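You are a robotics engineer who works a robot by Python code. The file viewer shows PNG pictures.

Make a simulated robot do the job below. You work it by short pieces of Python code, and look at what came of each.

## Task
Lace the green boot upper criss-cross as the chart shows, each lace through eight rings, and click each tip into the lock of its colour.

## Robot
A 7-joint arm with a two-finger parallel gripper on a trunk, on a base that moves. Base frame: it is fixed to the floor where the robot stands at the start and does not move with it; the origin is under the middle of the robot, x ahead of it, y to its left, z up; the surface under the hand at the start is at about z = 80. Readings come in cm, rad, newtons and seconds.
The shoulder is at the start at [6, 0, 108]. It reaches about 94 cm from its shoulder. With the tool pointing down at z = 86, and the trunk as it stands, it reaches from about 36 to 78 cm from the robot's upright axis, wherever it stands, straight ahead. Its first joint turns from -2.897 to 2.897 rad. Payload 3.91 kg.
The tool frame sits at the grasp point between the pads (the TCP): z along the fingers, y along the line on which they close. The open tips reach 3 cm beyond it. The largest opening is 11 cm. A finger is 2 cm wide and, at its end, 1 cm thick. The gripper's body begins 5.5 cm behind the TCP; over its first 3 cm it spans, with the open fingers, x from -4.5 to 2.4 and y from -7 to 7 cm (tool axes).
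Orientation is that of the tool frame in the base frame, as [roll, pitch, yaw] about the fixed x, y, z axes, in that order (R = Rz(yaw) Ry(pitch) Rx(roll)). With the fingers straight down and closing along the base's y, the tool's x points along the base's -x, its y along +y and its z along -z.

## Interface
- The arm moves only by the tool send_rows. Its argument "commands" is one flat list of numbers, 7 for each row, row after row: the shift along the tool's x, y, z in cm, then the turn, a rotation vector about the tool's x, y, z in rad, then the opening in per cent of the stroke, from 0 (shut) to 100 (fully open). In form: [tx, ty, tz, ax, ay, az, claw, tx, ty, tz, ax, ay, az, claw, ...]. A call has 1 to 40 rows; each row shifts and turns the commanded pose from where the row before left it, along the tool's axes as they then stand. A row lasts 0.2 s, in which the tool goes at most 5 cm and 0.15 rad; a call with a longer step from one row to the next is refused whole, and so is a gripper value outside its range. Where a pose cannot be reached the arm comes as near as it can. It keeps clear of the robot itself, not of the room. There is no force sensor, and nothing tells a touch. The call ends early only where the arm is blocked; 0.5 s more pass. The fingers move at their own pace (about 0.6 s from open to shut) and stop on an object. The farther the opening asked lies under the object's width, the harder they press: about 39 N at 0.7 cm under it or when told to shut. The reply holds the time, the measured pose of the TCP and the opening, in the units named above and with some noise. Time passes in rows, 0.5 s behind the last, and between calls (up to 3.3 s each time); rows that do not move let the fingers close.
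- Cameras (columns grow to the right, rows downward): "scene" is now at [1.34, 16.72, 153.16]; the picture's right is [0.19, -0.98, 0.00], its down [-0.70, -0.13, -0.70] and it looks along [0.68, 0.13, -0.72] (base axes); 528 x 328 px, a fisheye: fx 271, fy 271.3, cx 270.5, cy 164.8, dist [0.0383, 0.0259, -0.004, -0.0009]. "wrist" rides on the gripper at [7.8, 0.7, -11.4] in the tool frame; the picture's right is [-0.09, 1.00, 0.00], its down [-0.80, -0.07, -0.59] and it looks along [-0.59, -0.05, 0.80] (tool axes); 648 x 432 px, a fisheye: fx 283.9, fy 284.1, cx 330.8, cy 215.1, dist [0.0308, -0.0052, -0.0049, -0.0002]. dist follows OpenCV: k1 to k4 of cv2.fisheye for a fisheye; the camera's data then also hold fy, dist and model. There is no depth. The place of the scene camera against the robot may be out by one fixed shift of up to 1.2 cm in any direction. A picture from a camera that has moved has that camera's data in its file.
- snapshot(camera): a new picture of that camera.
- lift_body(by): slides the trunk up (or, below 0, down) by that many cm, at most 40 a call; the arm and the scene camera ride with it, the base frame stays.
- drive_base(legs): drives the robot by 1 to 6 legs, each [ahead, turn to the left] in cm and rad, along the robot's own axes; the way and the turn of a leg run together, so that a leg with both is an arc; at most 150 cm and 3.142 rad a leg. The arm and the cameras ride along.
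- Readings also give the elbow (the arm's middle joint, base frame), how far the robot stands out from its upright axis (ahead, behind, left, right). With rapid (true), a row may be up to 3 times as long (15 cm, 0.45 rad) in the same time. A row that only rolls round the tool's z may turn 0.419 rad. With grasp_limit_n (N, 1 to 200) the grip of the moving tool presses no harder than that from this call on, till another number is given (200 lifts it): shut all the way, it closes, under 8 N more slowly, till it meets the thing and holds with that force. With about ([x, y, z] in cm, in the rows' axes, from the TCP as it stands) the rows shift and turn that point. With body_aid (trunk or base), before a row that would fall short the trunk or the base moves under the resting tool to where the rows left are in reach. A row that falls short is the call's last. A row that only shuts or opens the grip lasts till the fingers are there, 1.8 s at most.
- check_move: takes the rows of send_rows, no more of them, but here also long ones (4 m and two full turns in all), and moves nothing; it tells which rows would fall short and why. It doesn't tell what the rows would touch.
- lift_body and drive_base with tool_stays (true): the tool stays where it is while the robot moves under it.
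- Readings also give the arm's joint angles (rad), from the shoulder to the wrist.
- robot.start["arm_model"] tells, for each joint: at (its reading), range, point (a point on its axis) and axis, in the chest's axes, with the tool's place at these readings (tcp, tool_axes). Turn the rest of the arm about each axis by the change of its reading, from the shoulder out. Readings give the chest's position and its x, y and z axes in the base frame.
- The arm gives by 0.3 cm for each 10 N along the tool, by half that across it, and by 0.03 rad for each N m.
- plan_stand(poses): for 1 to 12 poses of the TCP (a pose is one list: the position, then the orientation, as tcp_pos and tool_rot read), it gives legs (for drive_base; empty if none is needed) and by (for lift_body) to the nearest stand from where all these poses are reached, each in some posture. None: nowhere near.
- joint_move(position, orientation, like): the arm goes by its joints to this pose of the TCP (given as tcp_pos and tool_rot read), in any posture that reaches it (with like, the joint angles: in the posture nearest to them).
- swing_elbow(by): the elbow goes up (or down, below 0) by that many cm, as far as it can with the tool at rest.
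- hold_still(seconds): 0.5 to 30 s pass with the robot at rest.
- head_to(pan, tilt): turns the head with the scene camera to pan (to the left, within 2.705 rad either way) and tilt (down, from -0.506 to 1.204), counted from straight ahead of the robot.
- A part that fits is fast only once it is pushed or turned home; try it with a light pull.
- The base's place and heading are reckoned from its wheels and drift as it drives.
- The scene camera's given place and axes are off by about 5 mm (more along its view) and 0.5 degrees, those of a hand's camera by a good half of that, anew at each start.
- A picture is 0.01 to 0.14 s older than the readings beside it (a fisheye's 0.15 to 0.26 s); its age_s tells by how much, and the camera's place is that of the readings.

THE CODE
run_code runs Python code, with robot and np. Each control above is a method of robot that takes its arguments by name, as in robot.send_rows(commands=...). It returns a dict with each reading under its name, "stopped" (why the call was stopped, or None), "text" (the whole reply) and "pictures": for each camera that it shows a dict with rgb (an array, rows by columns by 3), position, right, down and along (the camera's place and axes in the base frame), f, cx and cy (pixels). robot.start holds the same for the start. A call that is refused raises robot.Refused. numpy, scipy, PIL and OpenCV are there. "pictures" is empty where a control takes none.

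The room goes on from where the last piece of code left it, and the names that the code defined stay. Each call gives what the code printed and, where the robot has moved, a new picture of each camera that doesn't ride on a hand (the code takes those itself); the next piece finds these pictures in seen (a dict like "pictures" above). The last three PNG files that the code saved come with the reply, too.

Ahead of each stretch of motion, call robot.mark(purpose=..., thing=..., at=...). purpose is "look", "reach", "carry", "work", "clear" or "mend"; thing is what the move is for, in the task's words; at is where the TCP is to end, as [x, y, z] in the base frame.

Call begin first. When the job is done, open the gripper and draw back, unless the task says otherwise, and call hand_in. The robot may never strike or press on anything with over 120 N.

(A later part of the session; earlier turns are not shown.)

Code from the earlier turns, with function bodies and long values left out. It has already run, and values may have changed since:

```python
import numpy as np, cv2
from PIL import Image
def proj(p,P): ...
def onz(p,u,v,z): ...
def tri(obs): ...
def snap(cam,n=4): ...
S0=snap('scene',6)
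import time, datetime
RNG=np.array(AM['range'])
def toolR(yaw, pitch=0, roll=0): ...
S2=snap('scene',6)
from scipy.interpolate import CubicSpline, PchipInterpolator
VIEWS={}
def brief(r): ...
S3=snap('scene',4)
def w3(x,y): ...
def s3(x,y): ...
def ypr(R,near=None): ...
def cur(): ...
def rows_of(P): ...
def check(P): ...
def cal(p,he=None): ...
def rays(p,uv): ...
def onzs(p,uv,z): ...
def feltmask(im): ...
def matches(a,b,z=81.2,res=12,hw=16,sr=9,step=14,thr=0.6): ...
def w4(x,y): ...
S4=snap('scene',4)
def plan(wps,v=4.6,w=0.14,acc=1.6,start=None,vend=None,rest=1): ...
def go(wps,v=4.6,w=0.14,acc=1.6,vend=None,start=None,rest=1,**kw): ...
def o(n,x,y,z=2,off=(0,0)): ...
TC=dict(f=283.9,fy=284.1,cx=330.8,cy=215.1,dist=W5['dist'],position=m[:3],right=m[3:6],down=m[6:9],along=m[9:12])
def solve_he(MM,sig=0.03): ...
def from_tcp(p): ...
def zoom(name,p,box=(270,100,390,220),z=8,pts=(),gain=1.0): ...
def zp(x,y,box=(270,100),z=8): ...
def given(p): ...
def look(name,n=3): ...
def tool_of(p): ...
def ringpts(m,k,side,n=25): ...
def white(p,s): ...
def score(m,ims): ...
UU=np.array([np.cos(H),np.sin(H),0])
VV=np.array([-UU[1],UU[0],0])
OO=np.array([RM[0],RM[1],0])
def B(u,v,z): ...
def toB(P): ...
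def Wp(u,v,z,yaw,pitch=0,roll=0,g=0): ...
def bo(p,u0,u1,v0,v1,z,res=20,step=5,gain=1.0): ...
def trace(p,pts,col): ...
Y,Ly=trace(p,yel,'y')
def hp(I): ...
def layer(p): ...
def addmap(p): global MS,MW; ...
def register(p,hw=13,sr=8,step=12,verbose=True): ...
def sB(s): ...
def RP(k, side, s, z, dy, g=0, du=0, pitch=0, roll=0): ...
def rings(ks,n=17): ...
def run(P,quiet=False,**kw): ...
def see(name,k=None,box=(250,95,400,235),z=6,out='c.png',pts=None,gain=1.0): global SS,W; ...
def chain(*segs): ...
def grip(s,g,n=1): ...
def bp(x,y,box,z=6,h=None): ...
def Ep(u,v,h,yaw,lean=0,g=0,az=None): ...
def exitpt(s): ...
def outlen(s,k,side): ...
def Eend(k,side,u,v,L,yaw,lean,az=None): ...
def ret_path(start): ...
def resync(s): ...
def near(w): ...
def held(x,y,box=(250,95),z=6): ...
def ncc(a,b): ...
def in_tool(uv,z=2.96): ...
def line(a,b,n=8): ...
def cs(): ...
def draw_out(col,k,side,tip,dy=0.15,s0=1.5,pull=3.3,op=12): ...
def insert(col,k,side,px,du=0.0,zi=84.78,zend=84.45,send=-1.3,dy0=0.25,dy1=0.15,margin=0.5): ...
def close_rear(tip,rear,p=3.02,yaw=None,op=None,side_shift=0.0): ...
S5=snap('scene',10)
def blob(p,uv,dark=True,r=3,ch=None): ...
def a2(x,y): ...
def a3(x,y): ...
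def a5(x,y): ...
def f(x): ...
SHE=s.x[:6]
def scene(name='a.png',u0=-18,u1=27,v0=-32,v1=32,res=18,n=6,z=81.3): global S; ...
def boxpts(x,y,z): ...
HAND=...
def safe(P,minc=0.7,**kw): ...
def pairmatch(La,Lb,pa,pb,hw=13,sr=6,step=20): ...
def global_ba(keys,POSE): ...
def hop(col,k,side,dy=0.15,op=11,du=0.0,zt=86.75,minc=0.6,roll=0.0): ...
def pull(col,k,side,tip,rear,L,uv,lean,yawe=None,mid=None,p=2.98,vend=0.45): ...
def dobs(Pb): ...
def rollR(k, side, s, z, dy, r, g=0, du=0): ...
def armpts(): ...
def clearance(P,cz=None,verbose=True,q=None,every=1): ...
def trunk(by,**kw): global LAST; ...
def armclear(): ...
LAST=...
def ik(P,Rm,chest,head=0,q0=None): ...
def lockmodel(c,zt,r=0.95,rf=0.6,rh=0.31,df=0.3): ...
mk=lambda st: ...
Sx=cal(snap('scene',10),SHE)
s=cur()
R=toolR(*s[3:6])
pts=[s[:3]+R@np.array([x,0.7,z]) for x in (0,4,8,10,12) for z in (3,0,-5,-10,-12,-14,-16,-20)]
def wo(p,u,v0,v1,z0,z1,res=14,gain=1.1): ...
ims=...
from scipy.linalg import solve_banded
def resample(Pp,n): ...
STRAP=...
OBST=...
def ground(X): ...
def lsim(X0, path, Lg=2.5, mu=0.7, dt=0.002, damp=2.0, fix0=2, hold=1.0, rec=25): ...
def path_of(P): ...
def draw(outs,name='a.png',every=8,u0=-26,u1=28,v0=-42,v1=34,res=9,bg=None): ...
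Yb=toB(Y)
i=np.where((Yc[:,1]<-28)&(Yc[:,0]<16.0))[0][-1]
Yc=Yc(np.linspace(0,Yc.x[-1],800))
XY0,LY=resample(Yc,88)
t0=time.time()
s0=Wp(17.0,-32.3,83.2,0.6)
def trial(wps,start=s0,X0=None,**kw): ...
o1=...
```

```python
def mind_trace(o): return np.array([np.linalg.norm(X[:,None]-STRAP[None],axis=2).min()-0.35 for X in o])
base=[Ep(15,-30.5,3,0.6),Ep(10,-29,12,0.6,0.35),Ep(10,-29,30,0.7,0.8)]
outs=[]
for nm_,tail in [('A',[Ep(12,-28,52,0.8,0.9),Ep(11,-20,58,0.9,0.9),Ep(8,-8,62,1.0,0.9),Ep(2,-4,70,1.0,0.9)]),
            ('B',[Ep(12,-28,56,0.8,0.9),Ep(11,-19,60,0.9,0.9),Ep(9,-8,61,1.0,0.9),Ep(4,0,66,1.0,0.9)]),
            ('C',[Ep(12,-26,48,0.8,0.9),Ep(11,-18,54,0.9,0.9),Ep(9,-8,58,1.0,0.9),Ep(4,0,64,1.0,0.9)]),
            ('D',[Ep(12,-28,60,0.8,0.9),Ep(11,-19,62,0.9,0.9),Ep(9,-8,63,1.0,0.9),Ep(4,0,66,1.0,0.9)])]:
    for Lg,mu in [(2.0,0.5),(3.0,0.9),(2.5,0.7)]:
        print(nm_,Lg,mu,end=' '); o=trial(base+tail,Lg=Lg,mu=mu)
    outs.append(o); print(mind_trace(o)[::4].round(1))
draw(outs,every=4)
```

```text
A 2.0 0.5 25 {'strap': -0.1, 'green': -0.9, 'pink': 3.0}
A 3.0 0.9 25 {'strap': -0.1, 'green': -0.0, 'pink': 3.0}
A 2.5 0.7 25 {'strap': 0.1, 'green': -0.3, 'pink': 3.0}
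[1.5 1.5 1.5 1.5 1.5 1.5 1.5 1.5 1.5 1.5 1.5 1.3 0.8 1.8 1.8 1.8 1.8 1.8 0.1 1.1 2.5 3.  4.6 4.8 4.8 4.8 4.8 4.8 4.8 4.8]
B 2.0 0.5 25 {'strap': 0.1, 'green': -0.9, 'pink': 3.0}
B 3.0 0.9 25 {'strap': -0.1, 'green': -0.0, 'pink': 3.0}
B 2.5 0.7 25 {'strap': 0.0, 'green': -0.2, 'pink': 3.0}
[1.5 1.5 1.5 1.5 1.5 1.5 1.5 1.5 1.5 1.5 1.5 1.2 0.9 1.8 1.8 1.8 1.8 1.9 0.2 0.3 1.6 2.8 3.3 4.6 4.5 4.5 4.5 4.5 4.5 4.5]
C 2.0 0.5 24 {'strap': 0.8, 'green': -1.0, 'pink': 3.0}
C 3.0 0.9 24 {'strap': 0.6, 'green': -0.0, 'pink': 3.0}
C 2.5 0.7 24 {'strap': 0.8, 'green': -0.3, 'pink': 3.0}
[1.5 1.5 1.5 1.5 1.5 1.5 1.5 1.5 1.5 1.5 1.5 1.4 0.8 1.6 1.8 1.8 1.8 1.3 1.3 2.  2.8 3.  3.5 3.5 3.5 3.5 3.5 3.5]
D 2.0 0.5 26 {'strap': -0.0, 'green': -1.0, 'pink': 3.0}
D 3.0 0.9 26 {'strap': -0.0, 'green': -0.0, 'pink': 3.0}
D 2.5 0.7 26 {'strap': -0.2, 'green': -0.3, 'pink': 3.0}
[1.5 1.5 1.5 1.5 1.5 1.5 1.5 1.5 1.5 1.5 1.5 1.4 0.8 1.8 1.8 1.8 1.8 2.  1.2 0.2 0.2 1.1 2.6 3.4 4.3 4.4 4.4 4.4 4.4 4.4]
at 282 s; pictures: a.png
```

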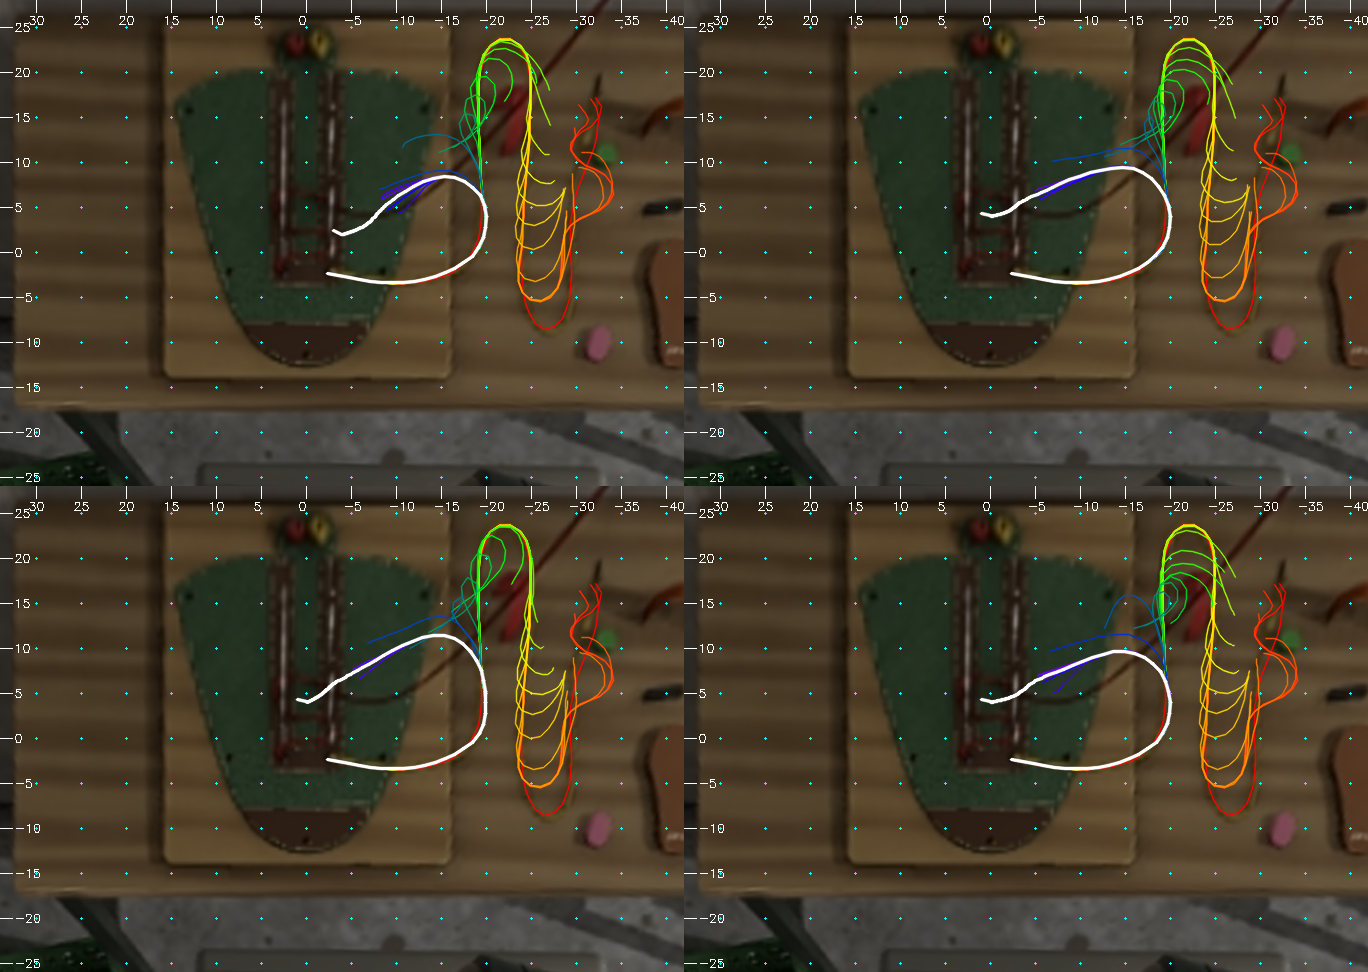

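```python
Ph=plan([Wp(1,3,92,1.35,0,0,22),Wp(2.5,-21,91,0.9,0,0,25),Wp(6.5,-29.5,87.5,0.72,0.03,0,26),Wp(11.5,-32,86.0,0.68,0.04,0,26),Wp(15.0,-32.6,85.3,0.68,0.04,0,26)],start=cs(),rest=2,vend=0.8)
check(Ph); clearance(Ph); print(len(Ph))
Pg=plan([Wp(17.0,-32.4,83.15,0.68,0.04,0,26)],start=Ph[-1]); 
clearance(Pg)
q,e,pts=ik(Pg[-1][:3],toolR(*Pg[-1][3:6]),np.array([4.5,15.42,84.07]),-0.105,np.array(LAST['joint angles'])); print(q.round(2),toB(pts).round(1))
for y in (0.55,0.62,0.68,0.75):
    s=Wp(17,-32.4,83.15,y,0.04); R=toolR(*s[3:6]); print(y,toB(s[:3]+np.array([[10.3,0.8+d,-12.3] for d in(-2,2)])@R.T).round(1))
```

```text
every row is in reach
  clearance (0.73, 19, 'hand', 1.97, 'arm', 0.73, 'ikerr', 0.0, [15.0, -32.6, 85.3]) table 13.6
22
  clearance (0.73, 0, 'hand', 1.97, 'arm', 0.73, 'ikerr', 0.0, [15.0, -32.6, 85.3]) table 12.8
[ 0.48  0.63  0.2   1.31 -0.09  1.19  2.16] [[-39.  -11.5  68.1]
 [-39.  -11.5  84.1]
 [-33.  -14.7  93.3]
 [-16.2 -22.9 112.5]
 [ -5.  -26.7 112.1]
 [ 16.4 -32.9 103.6]
 [ 16.6 -32.7  96.6]]
0.55 [[ 24.7 -26.3  95.9]
 [ 26.8 -29.7  95.9]]
0.62 [[ 24.3 -25.7  95.9]
 [ 26.6 -29.   95.9]]
0.68 [[ 23.9 -25.3  95.9]
 [ 26.4 -28.4  95.9]]
0.75 [[ 23.4 -24.8  95.9]
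 [ 26.1 -27.8  95.9]]
at 282 s; pictures: scene
```

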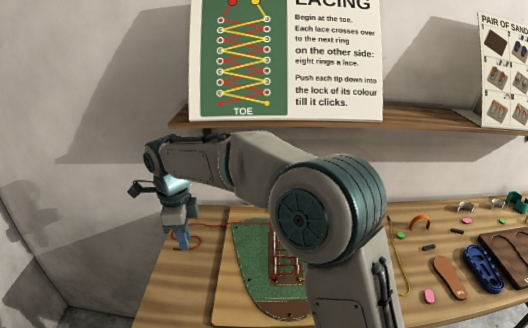

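```python
Ph=plan([Wp(1,3,92,1.2,0,0,20),Wp(2.5,-21,91,0.5,0.03,0,20),Wp(6.5,-29.3,87.5,0.22,0.07,0,18),Wp(11.5,-31.8,85.9,0.12,0.08,0,16),Wp(15.6,-32.3,85.0,0.1,0.08,0,16)],start=cs(),rest=2,vend=0.8)
robot.mark(purpose='reach',thing='yellow lace tip',at=list(B(16.8,-32.3,83.2)))
if safe(Ph,0.7):
    W=look('y0'); zoom('c.png',W,(250,60,400,235),6,(),1.3); Image.fromarray(cv2.resize(np.clip(W['rgb'],0,255).astype(np.uint8),None,fx=2,fy=2,interpolation=cv2.INTER_CUBIC)).save('b.png')
    print(sB(cur()),sB(cs())); armclear()
```

```text
every row is in reach
  clearance (1.15, 21, 'hand', 2.1, 'arm', 1.15, 'ikerr', 0.0, [15.6, -32.3, 85.0]) table 13.7
t 286.8 tcp [63.1, -11.12, 85.2] rot [3.141, -0.08, 0.008] w 1.89 q [0.337, 0.553, -0.038, 1.379, 0.065, 1.141, 2.632] chest z 84.12 stop None
   rows 21 err [ 0.19 -0.2   0.2 ] [ 0  0 -1]
[ 15.811 -32.485  85.2     0.1     0.08   -0.001  16.   ] [ 15.6  -32.3   85.     0.1    0.08  -0.    16.  ]
  elbow [-17.4 -19.7 114.5] upper arm to table 13.6 wrist [ 14.2 -32.6 105.7]
at 287 s; pictures: scene, c.png, b.png
```

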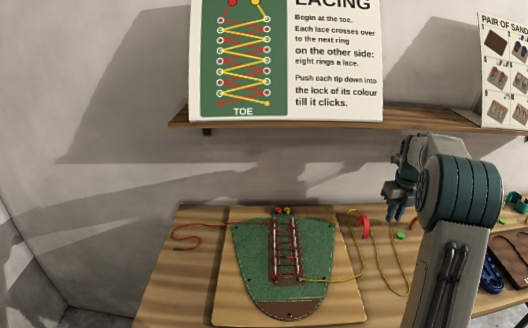

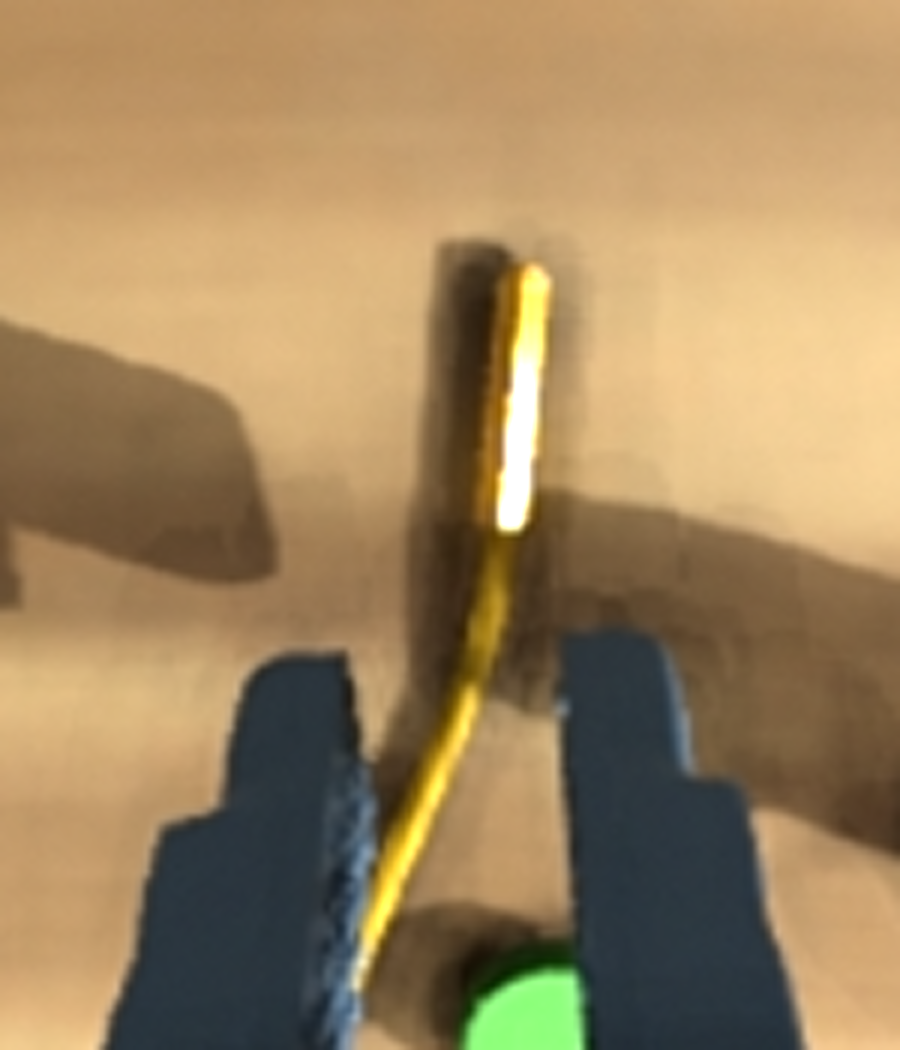

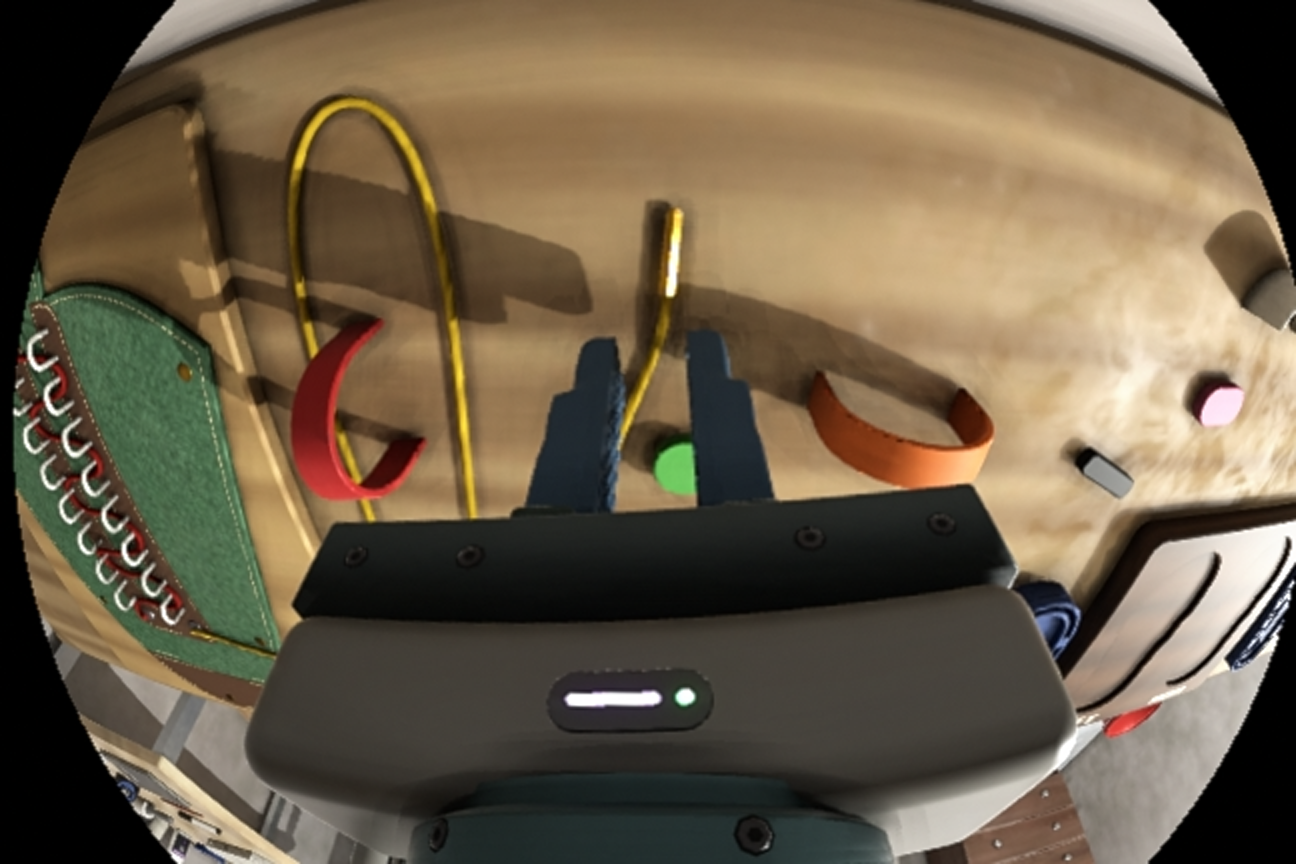

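```python
W0_=look('y0',8); W=register(W0_); SS=tool_of(W); print(sB(SS),sB(tool_of(W0_)))
box=(250,60)
for p in (W0_,W):
    tip=toB(onz(p,*zp(527,262,box,6),80.23)); rear=toB(onz(p,*zp(506,535,box,6),80.23)); print(tip,rear,np.linalg.norm(tip-rear),np.arctan2(*(tip-rear)[[1,0]]))
    print('edge',[toB(onz(p,x/2,y/2,80.0)).round(2) for x,y in [(200,45),(330,6),(1000,18),(1150,75)]])
    print('feet',[toB(onz(p,x/2,y/2,80.0)).round(2) for x,y in [(383,322),(356,318),(425,440),(398,438)]])
    print('loop',[toB(onz(p,x/2,y/2,80.15)).round(2) for x,y in [(350,101),(294,230),(305,330),(440,230),(456,340),(470,500)]])
# top of strap from two views
print(tri([(W,310/2,440/2),(cal(VIEWS['w2']),573/2.2,462/2.2)]));
X,_=tri([(W,310/2,440/2),(cal(VIEWS['w2']),573/2.2,462/2.2)]); print(toB(X))
Image.fromarray(np.hstack([bo(W,0,29,-42,-8,80.1,22,5,1.2),bo(cal(VIEWS['w2']),0,29,-42,-8,80.1,22,5,1.2)])).save('a.png')
```

```text
reg n 168 shift [-0.02  0.13  0.07] rot [ 0.1 -1.4 -0.6] px 0.06
[ 15.782 -32.194  85.279   0.101   0.079  -0.     16.   ] [ 15.81  -32.338  85.207   0.102   0.079  -0.002  16.   ]
[ 20.292 -32.903  80.23 ] [ 17.376 -32.755  80.23 ] 2.9198001774518345 -0.05054443000066544
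edge [array([ 27.66, -16.5 ,  80.  ]), array([ 27.51, -22.18,  80.  ]), array([ 27.53, -42.87,  80.  ]), array([ 27.54, -49.84,  80.  ])]
feet [array([ 16.58, -22.81,  80.  ]), array([ 16.79, -21.74,  80.  ]), array([ 11.67, -23.5 ,  80.  ]), array([ 11.74, -22.33,  80.  ])]
loop [array([ 24.21, -22.81,  80.15]), array([ 20.24, -19.94,  80.15]), array([ 16.49, -19.48,  80.15]), array([ 19.72, -25.51,  80.15]), array([ 15.89, -25.56,  80.15]), array([  8.89, -24.91,  80.15])]
[ 20.252 -32.754  80.23 ] [ 17.324 -32.605  80.23 ] 2.9318598220019676 -0.05076250036480912
edge [array([ 27.66, -16.26,  80.  ]), array([ 27.51, -21.98,  80.  ]), array([ 27.51, -42.76,  80.  ]), array([ 27.52, -49.73,  80.  ])]
feet [array([ 16.53, -22.61,  80.  ]), array([ 16.73, -21.54,  80.  ]), array([ 11.59, -23.3 ,  80.  ]), array([ 11.66, -22.13,  80.  ])]
loop [array([ 24.19, -22.62,  80.15]), array([ 20.2 , -19.73,  80.15]), array([ 16.43, -19.26,  80.15]), array([ 19.68, -25.33,  80.15]), array([ 15.82, -25.38,  80.15]), array([  8.79, -24.72,  80.15])]
(array([61.681, -0.307, 83.75 ]), [array([14. ,  7.6]), array([5.5, 3.8])])
[ 13.405 -21.847  83.75 ]
at 287 s; pictures: a.png
```

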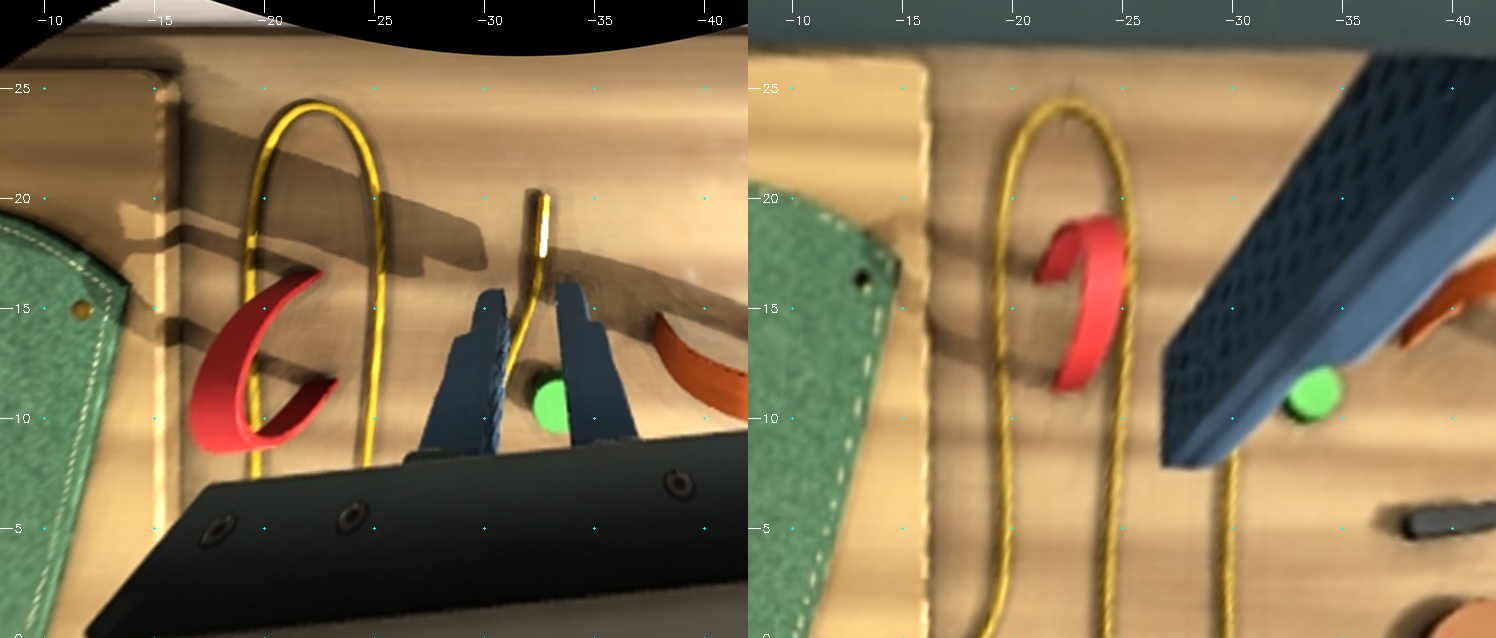

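```python
resync(SS)
A=plan([Wp(16.7,-32.6,84.0,0.0,0.078,0,14),Wp(17.06,-32.62,83.25,-0.03,0.075,0,13)],v=0.9,start=SS,rest=2)
print(clearance(A))
robot.mark(purpose='reach',thing='yellow lace tip',at=list(A[-1][:3]))
run(chain(A,grip(A[-1],0,2)))
see('y0g',box=(250,95,400,235),pts=(),gain=1.2); print(LAST['width'])
```

```text
clearance (0.64, 4, 'hand', 0.64, 'arm', 2.06, 'ikerr', 0.0, [17.1, -32.6, 83.2]) table 13.2
0.64
t 289.4 tcp [64.25, -11.69, 83.14] rot [-3.14, -0.078, -0.121] w 0.39 q [0.312, 0.606, -0.073, 1.349, 0.08, 1.115, 2.752] chest z 84.12 stop None
   rows 8 err [-0.08 -0.32 -0.11] [1 3 2]
  reg n 123 shift [0.09 0.21 0.07] rot [ 0.8 -0.9 -0.2] px 0.07
  tool [ 17.013 -32.746  83.258  -0.03    0.08    0.002   0.   ] w 0.39 vs cmd [-0.05 -0.13  0.01] [0. 5. 2.]
0.39
at 289 s; pictures: scene, c.png
```

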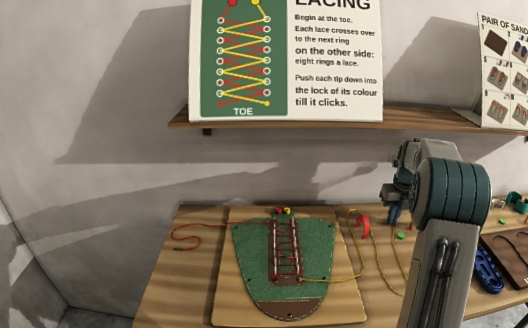

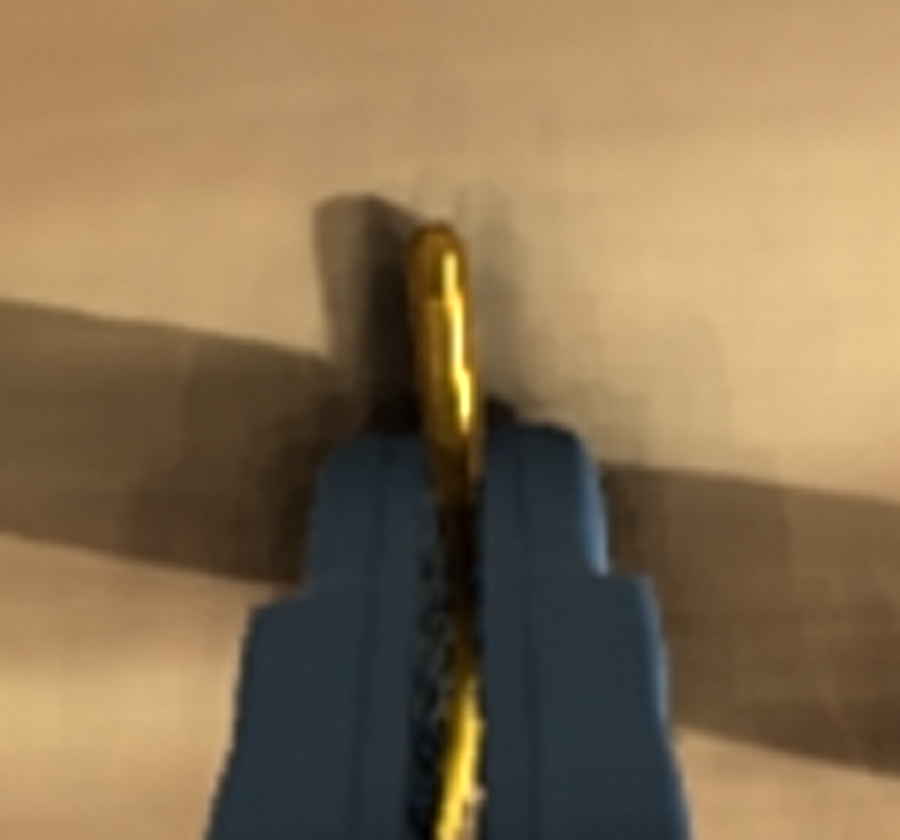

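```python
held(436,222); print([robot.snapshot(camera='wrist').get('width') for _ in range(4)])
STRAP=np.array([[14.1-2.6*np.cos(a),-22.4-0.32*np.cos(a)+o,80+4.3*np.sin(a)**0.8] for a in np.linspace(0,np.pi-1e-6,17) for o in(-0.5,0.5)])
OBST['strap']=(STRAP,0.1); OBST['green']=(np.array([[10.8,-33.5,80.3]]),1.25)
kp=np.array([[-2.3,-2.6],[-2.9,-5],[-3.3,-9],[-3.1,-13],[-1.8,-17],[0.6,-18.8],[4,-19.5],[9,-19.5],[16.4,-19.3],[20.2,-19.75],[23.2,-21.1],[24.15,-22.6],[23,-24.2],[19.7,-25.3],[15.8,-25.35],[8.8,-24.7],[2,-24.1],[-4,-24.1],[-7.5,-25.2],[-8.6,-27.2],[-7.3,-29],[-3,-29.6],[3,-29.6],[8,-30.1],[12.5,-31.3],[15.5,-32.4],[17.3,-32.7]])
c_=CubicSpline(np.r_[0,np.cumsum(np.linalg.norm(np.diff(kp,axis=0),axis=1))],kp); XY0,LY=resample(np.c_[c_(np.linspace(0,c_.x[-1],900)),np.zeros(900)],88); XY0[:,2]=ground(XY0); print(LY)
s0=cs()
base=[Ep(16,-32,2,0.0,0.15),Ep(15.3,-30.6,8,0.1,0.5),Ep(13,-29,16,0.3,0.85),Ep(10.5,-28,23,0.45,0.9)]
P=plan(base,start=s0); clearance(P); check(P)
outs=[]
def tr3(nm_,wps,**kw):
    for Lg,mu in [(2.0,0.5),(3.2,0.9),(3.2,0.4),(2.0,1.0),(2.5,0.7)]:
        P=plan(wps,start=s0,rest=1,**kw); o,m=lsim(XY0,path_of(P),Lg=Lg,mu=mu,rec=10,hold=0.4); d=mind_trace(o)+0.1; i=int(len(d)*0.62); print(nm_,Lg,mu,m,'early',d[:i].min().round(1),'late',d[i:].min().round(1))
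    return o
for nm_,tail in [('C',[Ep(10.5,-27,40,0.7,0.9),Ep(11,-25.5,48,0.8,0.9),Ep(11,-18,54,0.9,0.9),Ep(9,-8,58,1.0,0.9),Ep(4,-2,64,1.0,0.9)]),
            ('E',[Ep(10.5,-27,38,0.7,0.9),Ep(11,-24.5,46,0.8,0.9),Ep(11,-17,51,0.9,0.9),Ep(10,-8,55,1.0,0.9),Ep(4,-2,64,1.0,0.9)]),
            ('F',[Ep(10.5,-27,40,0.7,0.9),Ep(11,-25.5,50,0.8,0.9),Ep(11,-18,52,0.9,0.9),Ep(10,-8,54,1.0,0.9),Ep(4,-2,64,1.0,0.9)]),
            ('G',[Ep(10.5,-26,38,0.7,0.9),Ep(11,-22,47,0.8,0.9),Ep(11,-16,55,0.9,0.9),Ep(10,-10,61,1.0,0.9),Ep(4,-4,66,1.0,0.9)])]:
    outs.append(tr3(nm_,base+tail,v=3.5))
draw(outs,every=10)
```

```text
held tip [3.097 0.063 2.96 ]
[None, None, None, None]
105.5345767382782
  clearance (-0.46, 7, 'hand', -0.46, 'arm', 9.84, 'ikerr', 0.0, [12.9, -28.7, 96.7]) table 13.2
every row is in reach
C 2.0 0.5 {'strap': 0.8, 'green': -1.2, 'pink': 2.6} early 0.8 late 0.8
C 3.2 0.9 {'strap': 0.4, 'green': -1.1, 'pink': 2.6} early 0.6 late 0.4
C 3.2 0.4 {'strap': -0.2, 'green': -1.3, 'pink': 2.6} early 0.1 late -0.2
C 2.0 1.0 {'strap': 1.1, 'green': -1.3, 'pink': 2.6} early 1.2 late 1.1
C 2.5 0.7 {'strap': 0.7, 'green': -1.2, 'pink': 2.6} early 0.7 late 1.0
E 2.0 0.5 {'strap': -0.1, 'green': -1.2, 'pink': 2.6} early 0.5 late -0.1
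E 3.2 0.9 {'strap': -0.1, 'green': -1.1, 'pink': 2.6} early 0.6 late -0.1
E 3.2 0.4 {'strap': -0.1, 'green': -1.3, 'pink': 2.6} early 0.1 late -0.1
E 2.0 1.0 {'strap': -0.1, 'green': -1.3, 'pink': 2.6} early 0.5 late -0.1
E 2.5 0.7 {'strap': -0.1, 'green': -1.2, 'pink': 2.6} early 0.6 late -0.1
F 2.0 0.5 {'strap': -0.0, 'green': -1.2, 'pink': 2.6} early 0.8 late -0.0
F 3.2 0.9 {'strap': -0.0, 'green': -1.1, 'pink': 2.6} early 0.6 late -0.0
F 3.2 0.4 {'strap': -0.2, 'green': -1.3, 'pink': 2.6} early 0.1 late -0.2
F 2.0 1.0 {'strap': 0.0, 'green': -1.3, 'pink': 2.6} early 1.2 late 0.0
F 2.5 0.7 {'strap': -0.1, 'green': -1.2, 'pink': 2.6} early 0.7 late -0.1
G 2.0 0.5 {'strap': -0.2, 'green': -1.2, 'pink': 2.6} early 0.1 late -0.2
G 3.2 0.9 {'strap': 0.3, 'green': -1.1, 'pink': 2.6} early 0.3 late 0.3
G 3.2 0.4 {'strap': 0.0, 'green': -1.2, 'pink': 2.6} early 0.1 late 0.0
G 2.0 1.0 {'strap': -0.1, 'green': -1.3, 'pink': 2.6} early 0.1 late -0.1
G 2.5 0.7 {'strap': -0.2, 'green': -1.1, 'pink': 2.6} early -0.0 late -0.2
at 289 s; pictures: scene, a.png
```

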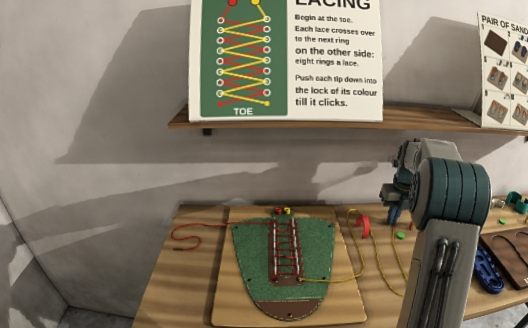

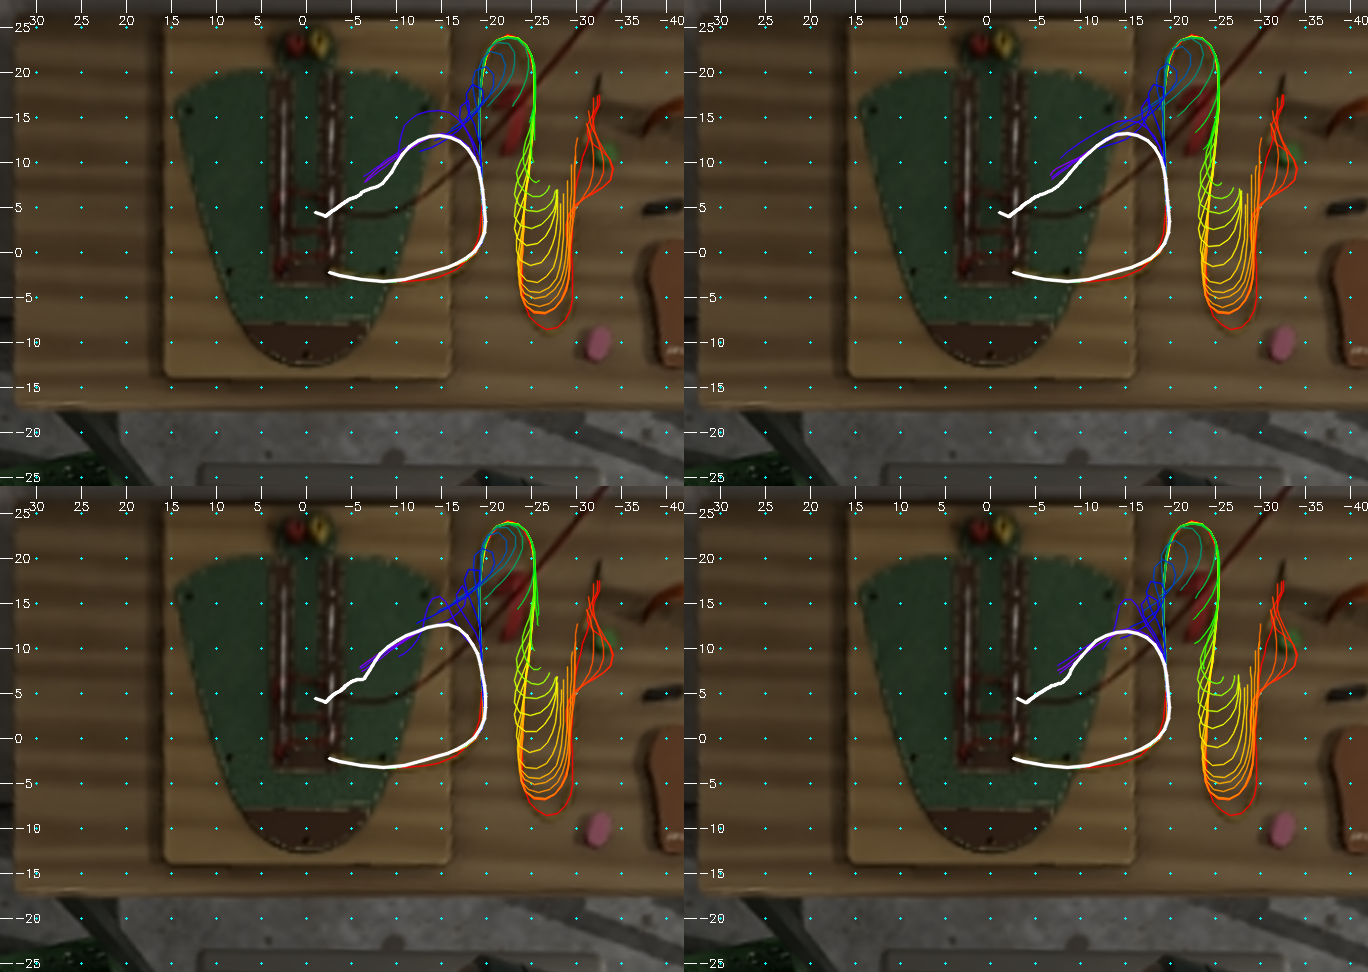

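```python
outs=[]
for nm_,base in [('a',[Ep(16.4,-32.4,1.5,0.0,0.17),Ep(16.4,-31.6,6,0.25,0.5),Ep(15.5,-30.5,12,0.7,0.85),Ep(12,-30,19,1.0,0.9),Ep(10.5,-30,23,1.1,0.9)]),
                 ('b',[Ep(16.6,-32.4,1.8,0.0,0.2),Ep(17,-31.3,7,0.2,0.55),Ep(15,-30,13,0.7,0.9),Ep(11.5,-30,19,1.0,0.9),Ep(10,-30,21,1.1,0.9)])]:
    P=plan(base,start=s0); clearance(P); check(P); print(len(P))
    for tail in ([Ep(10.5,-30,44,1.1,0.9)],):
        for Lg,mu in [(2.0,0.5),(3.2,0.9),(3.2,0.4),(2.5,0.7)]:
            o,m=lsim(XY0,path_of(plan(base+tail,start=s0,v=3.5)),Lg=Lg,mu=mu,rec=10,hold=0.6); print(nm_,Lg,mu,m)
            if Lg!=2.0 and mu!=0.9: outs.append(o)
draw(outs,every=8)
```

```text
clearance (0.64, 0, 'hand', 0.64, 'arm', 2.06, 'ikerr', 0.0, [17.1, -32.6, 83.2]) table 13.2
every row is in reach
16
a 2.0 0.5 {'strap': 1.0, 'green': -1.3, 'pink': 2.6}
a 3.2 0.9 {'strap': 0.5, 'green': -1.1, 'pink': 2.6}
a 3.2 0.4 {'strap': 0.3, 'green': -1.2, 'pink': 2.6}
a 2.5 0.7 {'strap': 0.9, 'green': -1.2, 'pink': 2.6}
  clearance (0.64, 0, 'hand', 0.64, 'arm', 2.06, 'ikerr', 0.0, [17.1, -32.6, 83.2]) table 13.2
every row is in reach
16
b 2.0 0.5 {'strap': 1.0, 'green': -1.3, 'pink': 2.6}
b 3.2 0.9 {'strap': 0.5, 'green': -1.1, 'pink': 2.6}
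b 3.2 0.4 {'strap': 0.4, 'green': -1.2, 'pink': 2.6}
b 2.5 0.7 {'strap': 0.9, 'green': -1.1, 'pink': 2.6}
at 289 s; pictures: scene, a.png
```

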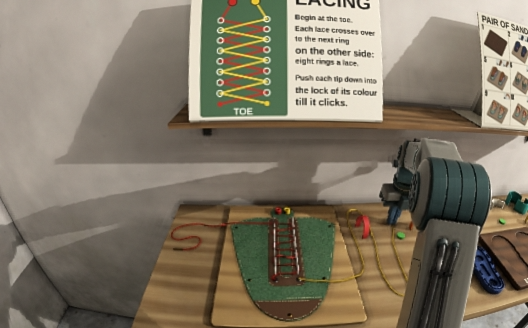

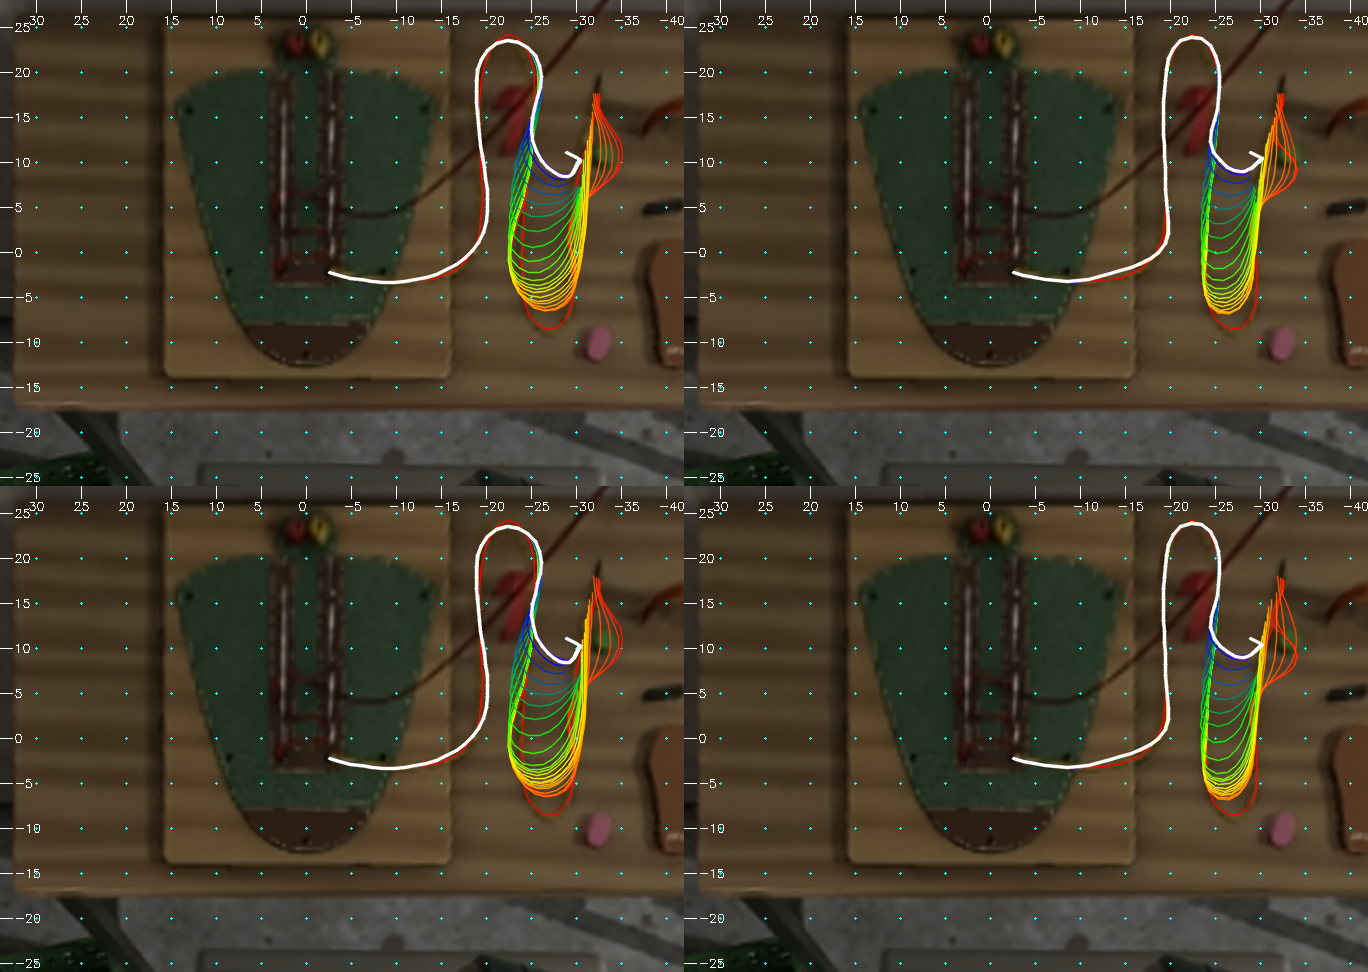

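```python
base=[Ep(16.4,-32.4,1.2,0.0,0.17),Ep(15.6,-31.5,5.5,0.3,0.42),Ep(13,-30.3,10,0.8,0.72),Ep(10.3,-29.5,13.0,1.25,0.9)]
P=plan(base,start=cs(),rest=0)
e=P[-1]; R=toolR(*e[3:6]); Hb=toB(e[:3]+HAND[:,:3]@R.T); print('max u hand',(Hb[:,0]+HAND[:,3]).max(),'aglet',toB(e[:3]+R@[3.1,0,3.0]))
Pz=np.array([e+[0,0,dz,0,0,0,0] for dz in range(0,33,2)])
print(min(clearance(Pz[i:i+1],cz=84.1+2*i,verbose=False,q=ik(e[:3],R,np.array([4.5,15.42,84.1]),-0.105,np.array(LAST['joint angles']))[0]) for i in range(len(Pz))))
clearance(P); check(P); print(len(P))
```

```text
max u hand 12.59622161085659 aglet [ 11.649 -25.683  94.032]
0.2
  clearance (0.64, 0, 'hand', 0.64, 'arm', 2.06, 'ikerr', 0.0, [17.1, -32.6, 83.2]) table 13.2
every row is in reach
15
at 289 s; pictures: scene
```

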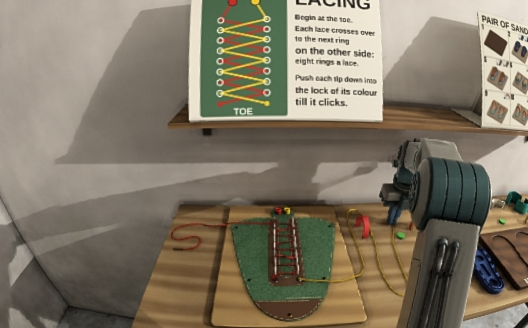

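```python
i=np.argsort(-(Hb[:,0]+HAND[:,3]))[:6]; print(HAND[i],(Hb[i,0]+HAND[i,3]).round(1))
for y,l in [(1.25,0.9),(1.25,1.0),(1.0,1.0),(0.9,0.9),(1.4,1.1)]:
    e=Ep(10.3,-29.5,13,y,l); R=toolR(*e[3:6]); Hb=toB(e[:3]+HAND[:,:3]@R.T); print(y,l,(Hb[:,0]+HAND[:,3]).max().round(1),toB(e[:3]+R@[3.1,0,3.0]).round(1))
ims=[wo(cal(p,SHE),14,-45,28,105,155,8) for p in (S0,S2,S3,S5)]
Image.fromarray(np.vstack([np.hstack(ims[:2]),np.hstack(ims[2:])])).save('a.png')
```

```text
[[ 1.   2.5  3.2  0. ]
 [ 0.   2.5  3.2  0. ]
 [-1.   2.5  3.2  0. ]
 [ 1.   0.   3.2  0. ]
 [ 0.   0.   3.2  0. ]
 [-1.   0.   3.2  0. ]] [12.6 12.3 11.9 11.1 10.8 10.5]
1.25 0.9 12.6 [ 11.6 -25.7  94. ]
1.25 1.0 12.4 [ 11.7 -25.7  94. ]
1.0 1.0 12.4 [ 12.1 -26.   94.9]
0.9 0.9 12.6 [ 12.4 -26.2  95.1]
1.4 1.1 12.2 [ 11.4 -25.7  93.5]
at 289 s; pictures: a.png
```

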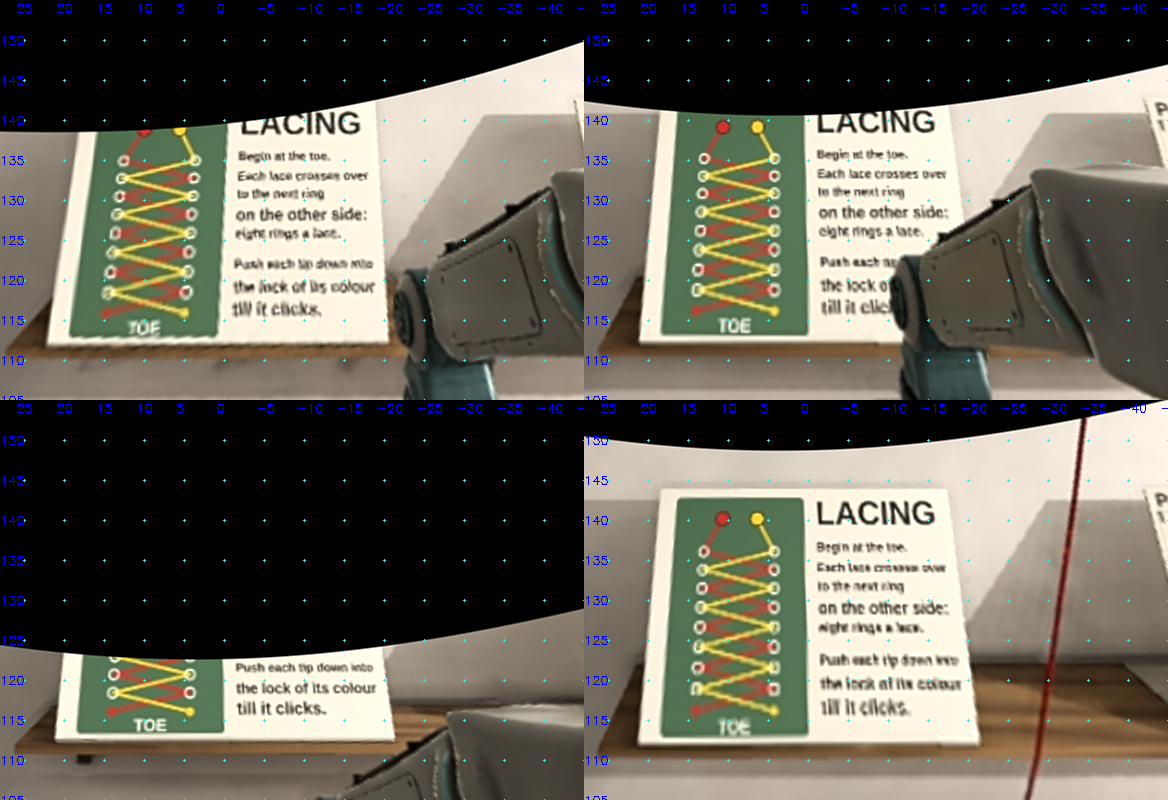

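```python
base=[Ep(16.4,-32.4,1.2,0.0,0.17),Ep(15.6,-31.5,5.5,0.3,0.42),Ep(12.8,-30.3,9.8,0.8,0.72),Ep(9.8,-29.5,12.5,1.25,0.9)]
PL1=plan(base,start=cs(),rest=0)
robot.mark(purpose='carry',thing='yellow lace tip: lift the lace off the table, clear of the red strap',at=list(PL1[-1][:3]+[0,0,32]))
if safe(PL1,0.6):
    c_=cur(); R=toolR(*c_[3:6]); print('aglet',toB(c_[:3]+R@[3.1,0,3.0]),'finger',toB(c_[:3]+R@[0.95,1.25,3.2]),LAST['width'])
    if toB(c_[:3]+R@[0.95,1.25,3.2])[0]<11.9 and LAST['width']>0.33:
        trunk(31.5)
        robot.head_to(pan=0.0,tilt=0.8)
        S=cal(snap('scene',8),SHE); zoom('a.png',S,(250,60,470,328),4.5,(),1.3)
        W=look('y0l'); Image.fromarray(cv2.resize(np.clip(W['rgb'],0,255).astype(np.uint8),None,fx=2,fy=2,interpolation=cv2.INTER_CUBIC)).save('b.png'); print(sB(cur()),toB(exitpt(cur())))
```

```text
every row is in reach
  clearance (0.64, 0, 'hand', 0.64, 'arm', 2.06, 'ikerr', 0.0, [17.1, -32.6, 83.2]) table 13.2
t 292.6 tcp [55.61, -5.99, 95.45] rot [2.244, 0.021, 1.145] w 0.39 q [0.354, -0.061, 0.033, 2.15, -0.068, 0.152, 1.621] chest z 84.12 stop None
   rows 14 err [-0.08 -0.26 -0.02] [-1  5  2]
aglet [ 11.1   -25.942  93.515] finger [ 11.286 -28.262  94.412] 0.39
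t 296.9 tcp [55.65, -6.04, 126.74] rot [2.242, 0.029, 1.146] w 0.39 q [0.408, -0.058, 0.087, 2.155, -0.098, 0.145, 1.648] chest z 115.71 stop None
[  7.926 -28.111 126.74    1.238  -0.029  -0.9     0.   ] [  9.789 -29.816 124.927]
at 298 s; pictures: scene, a.png, b.png
```

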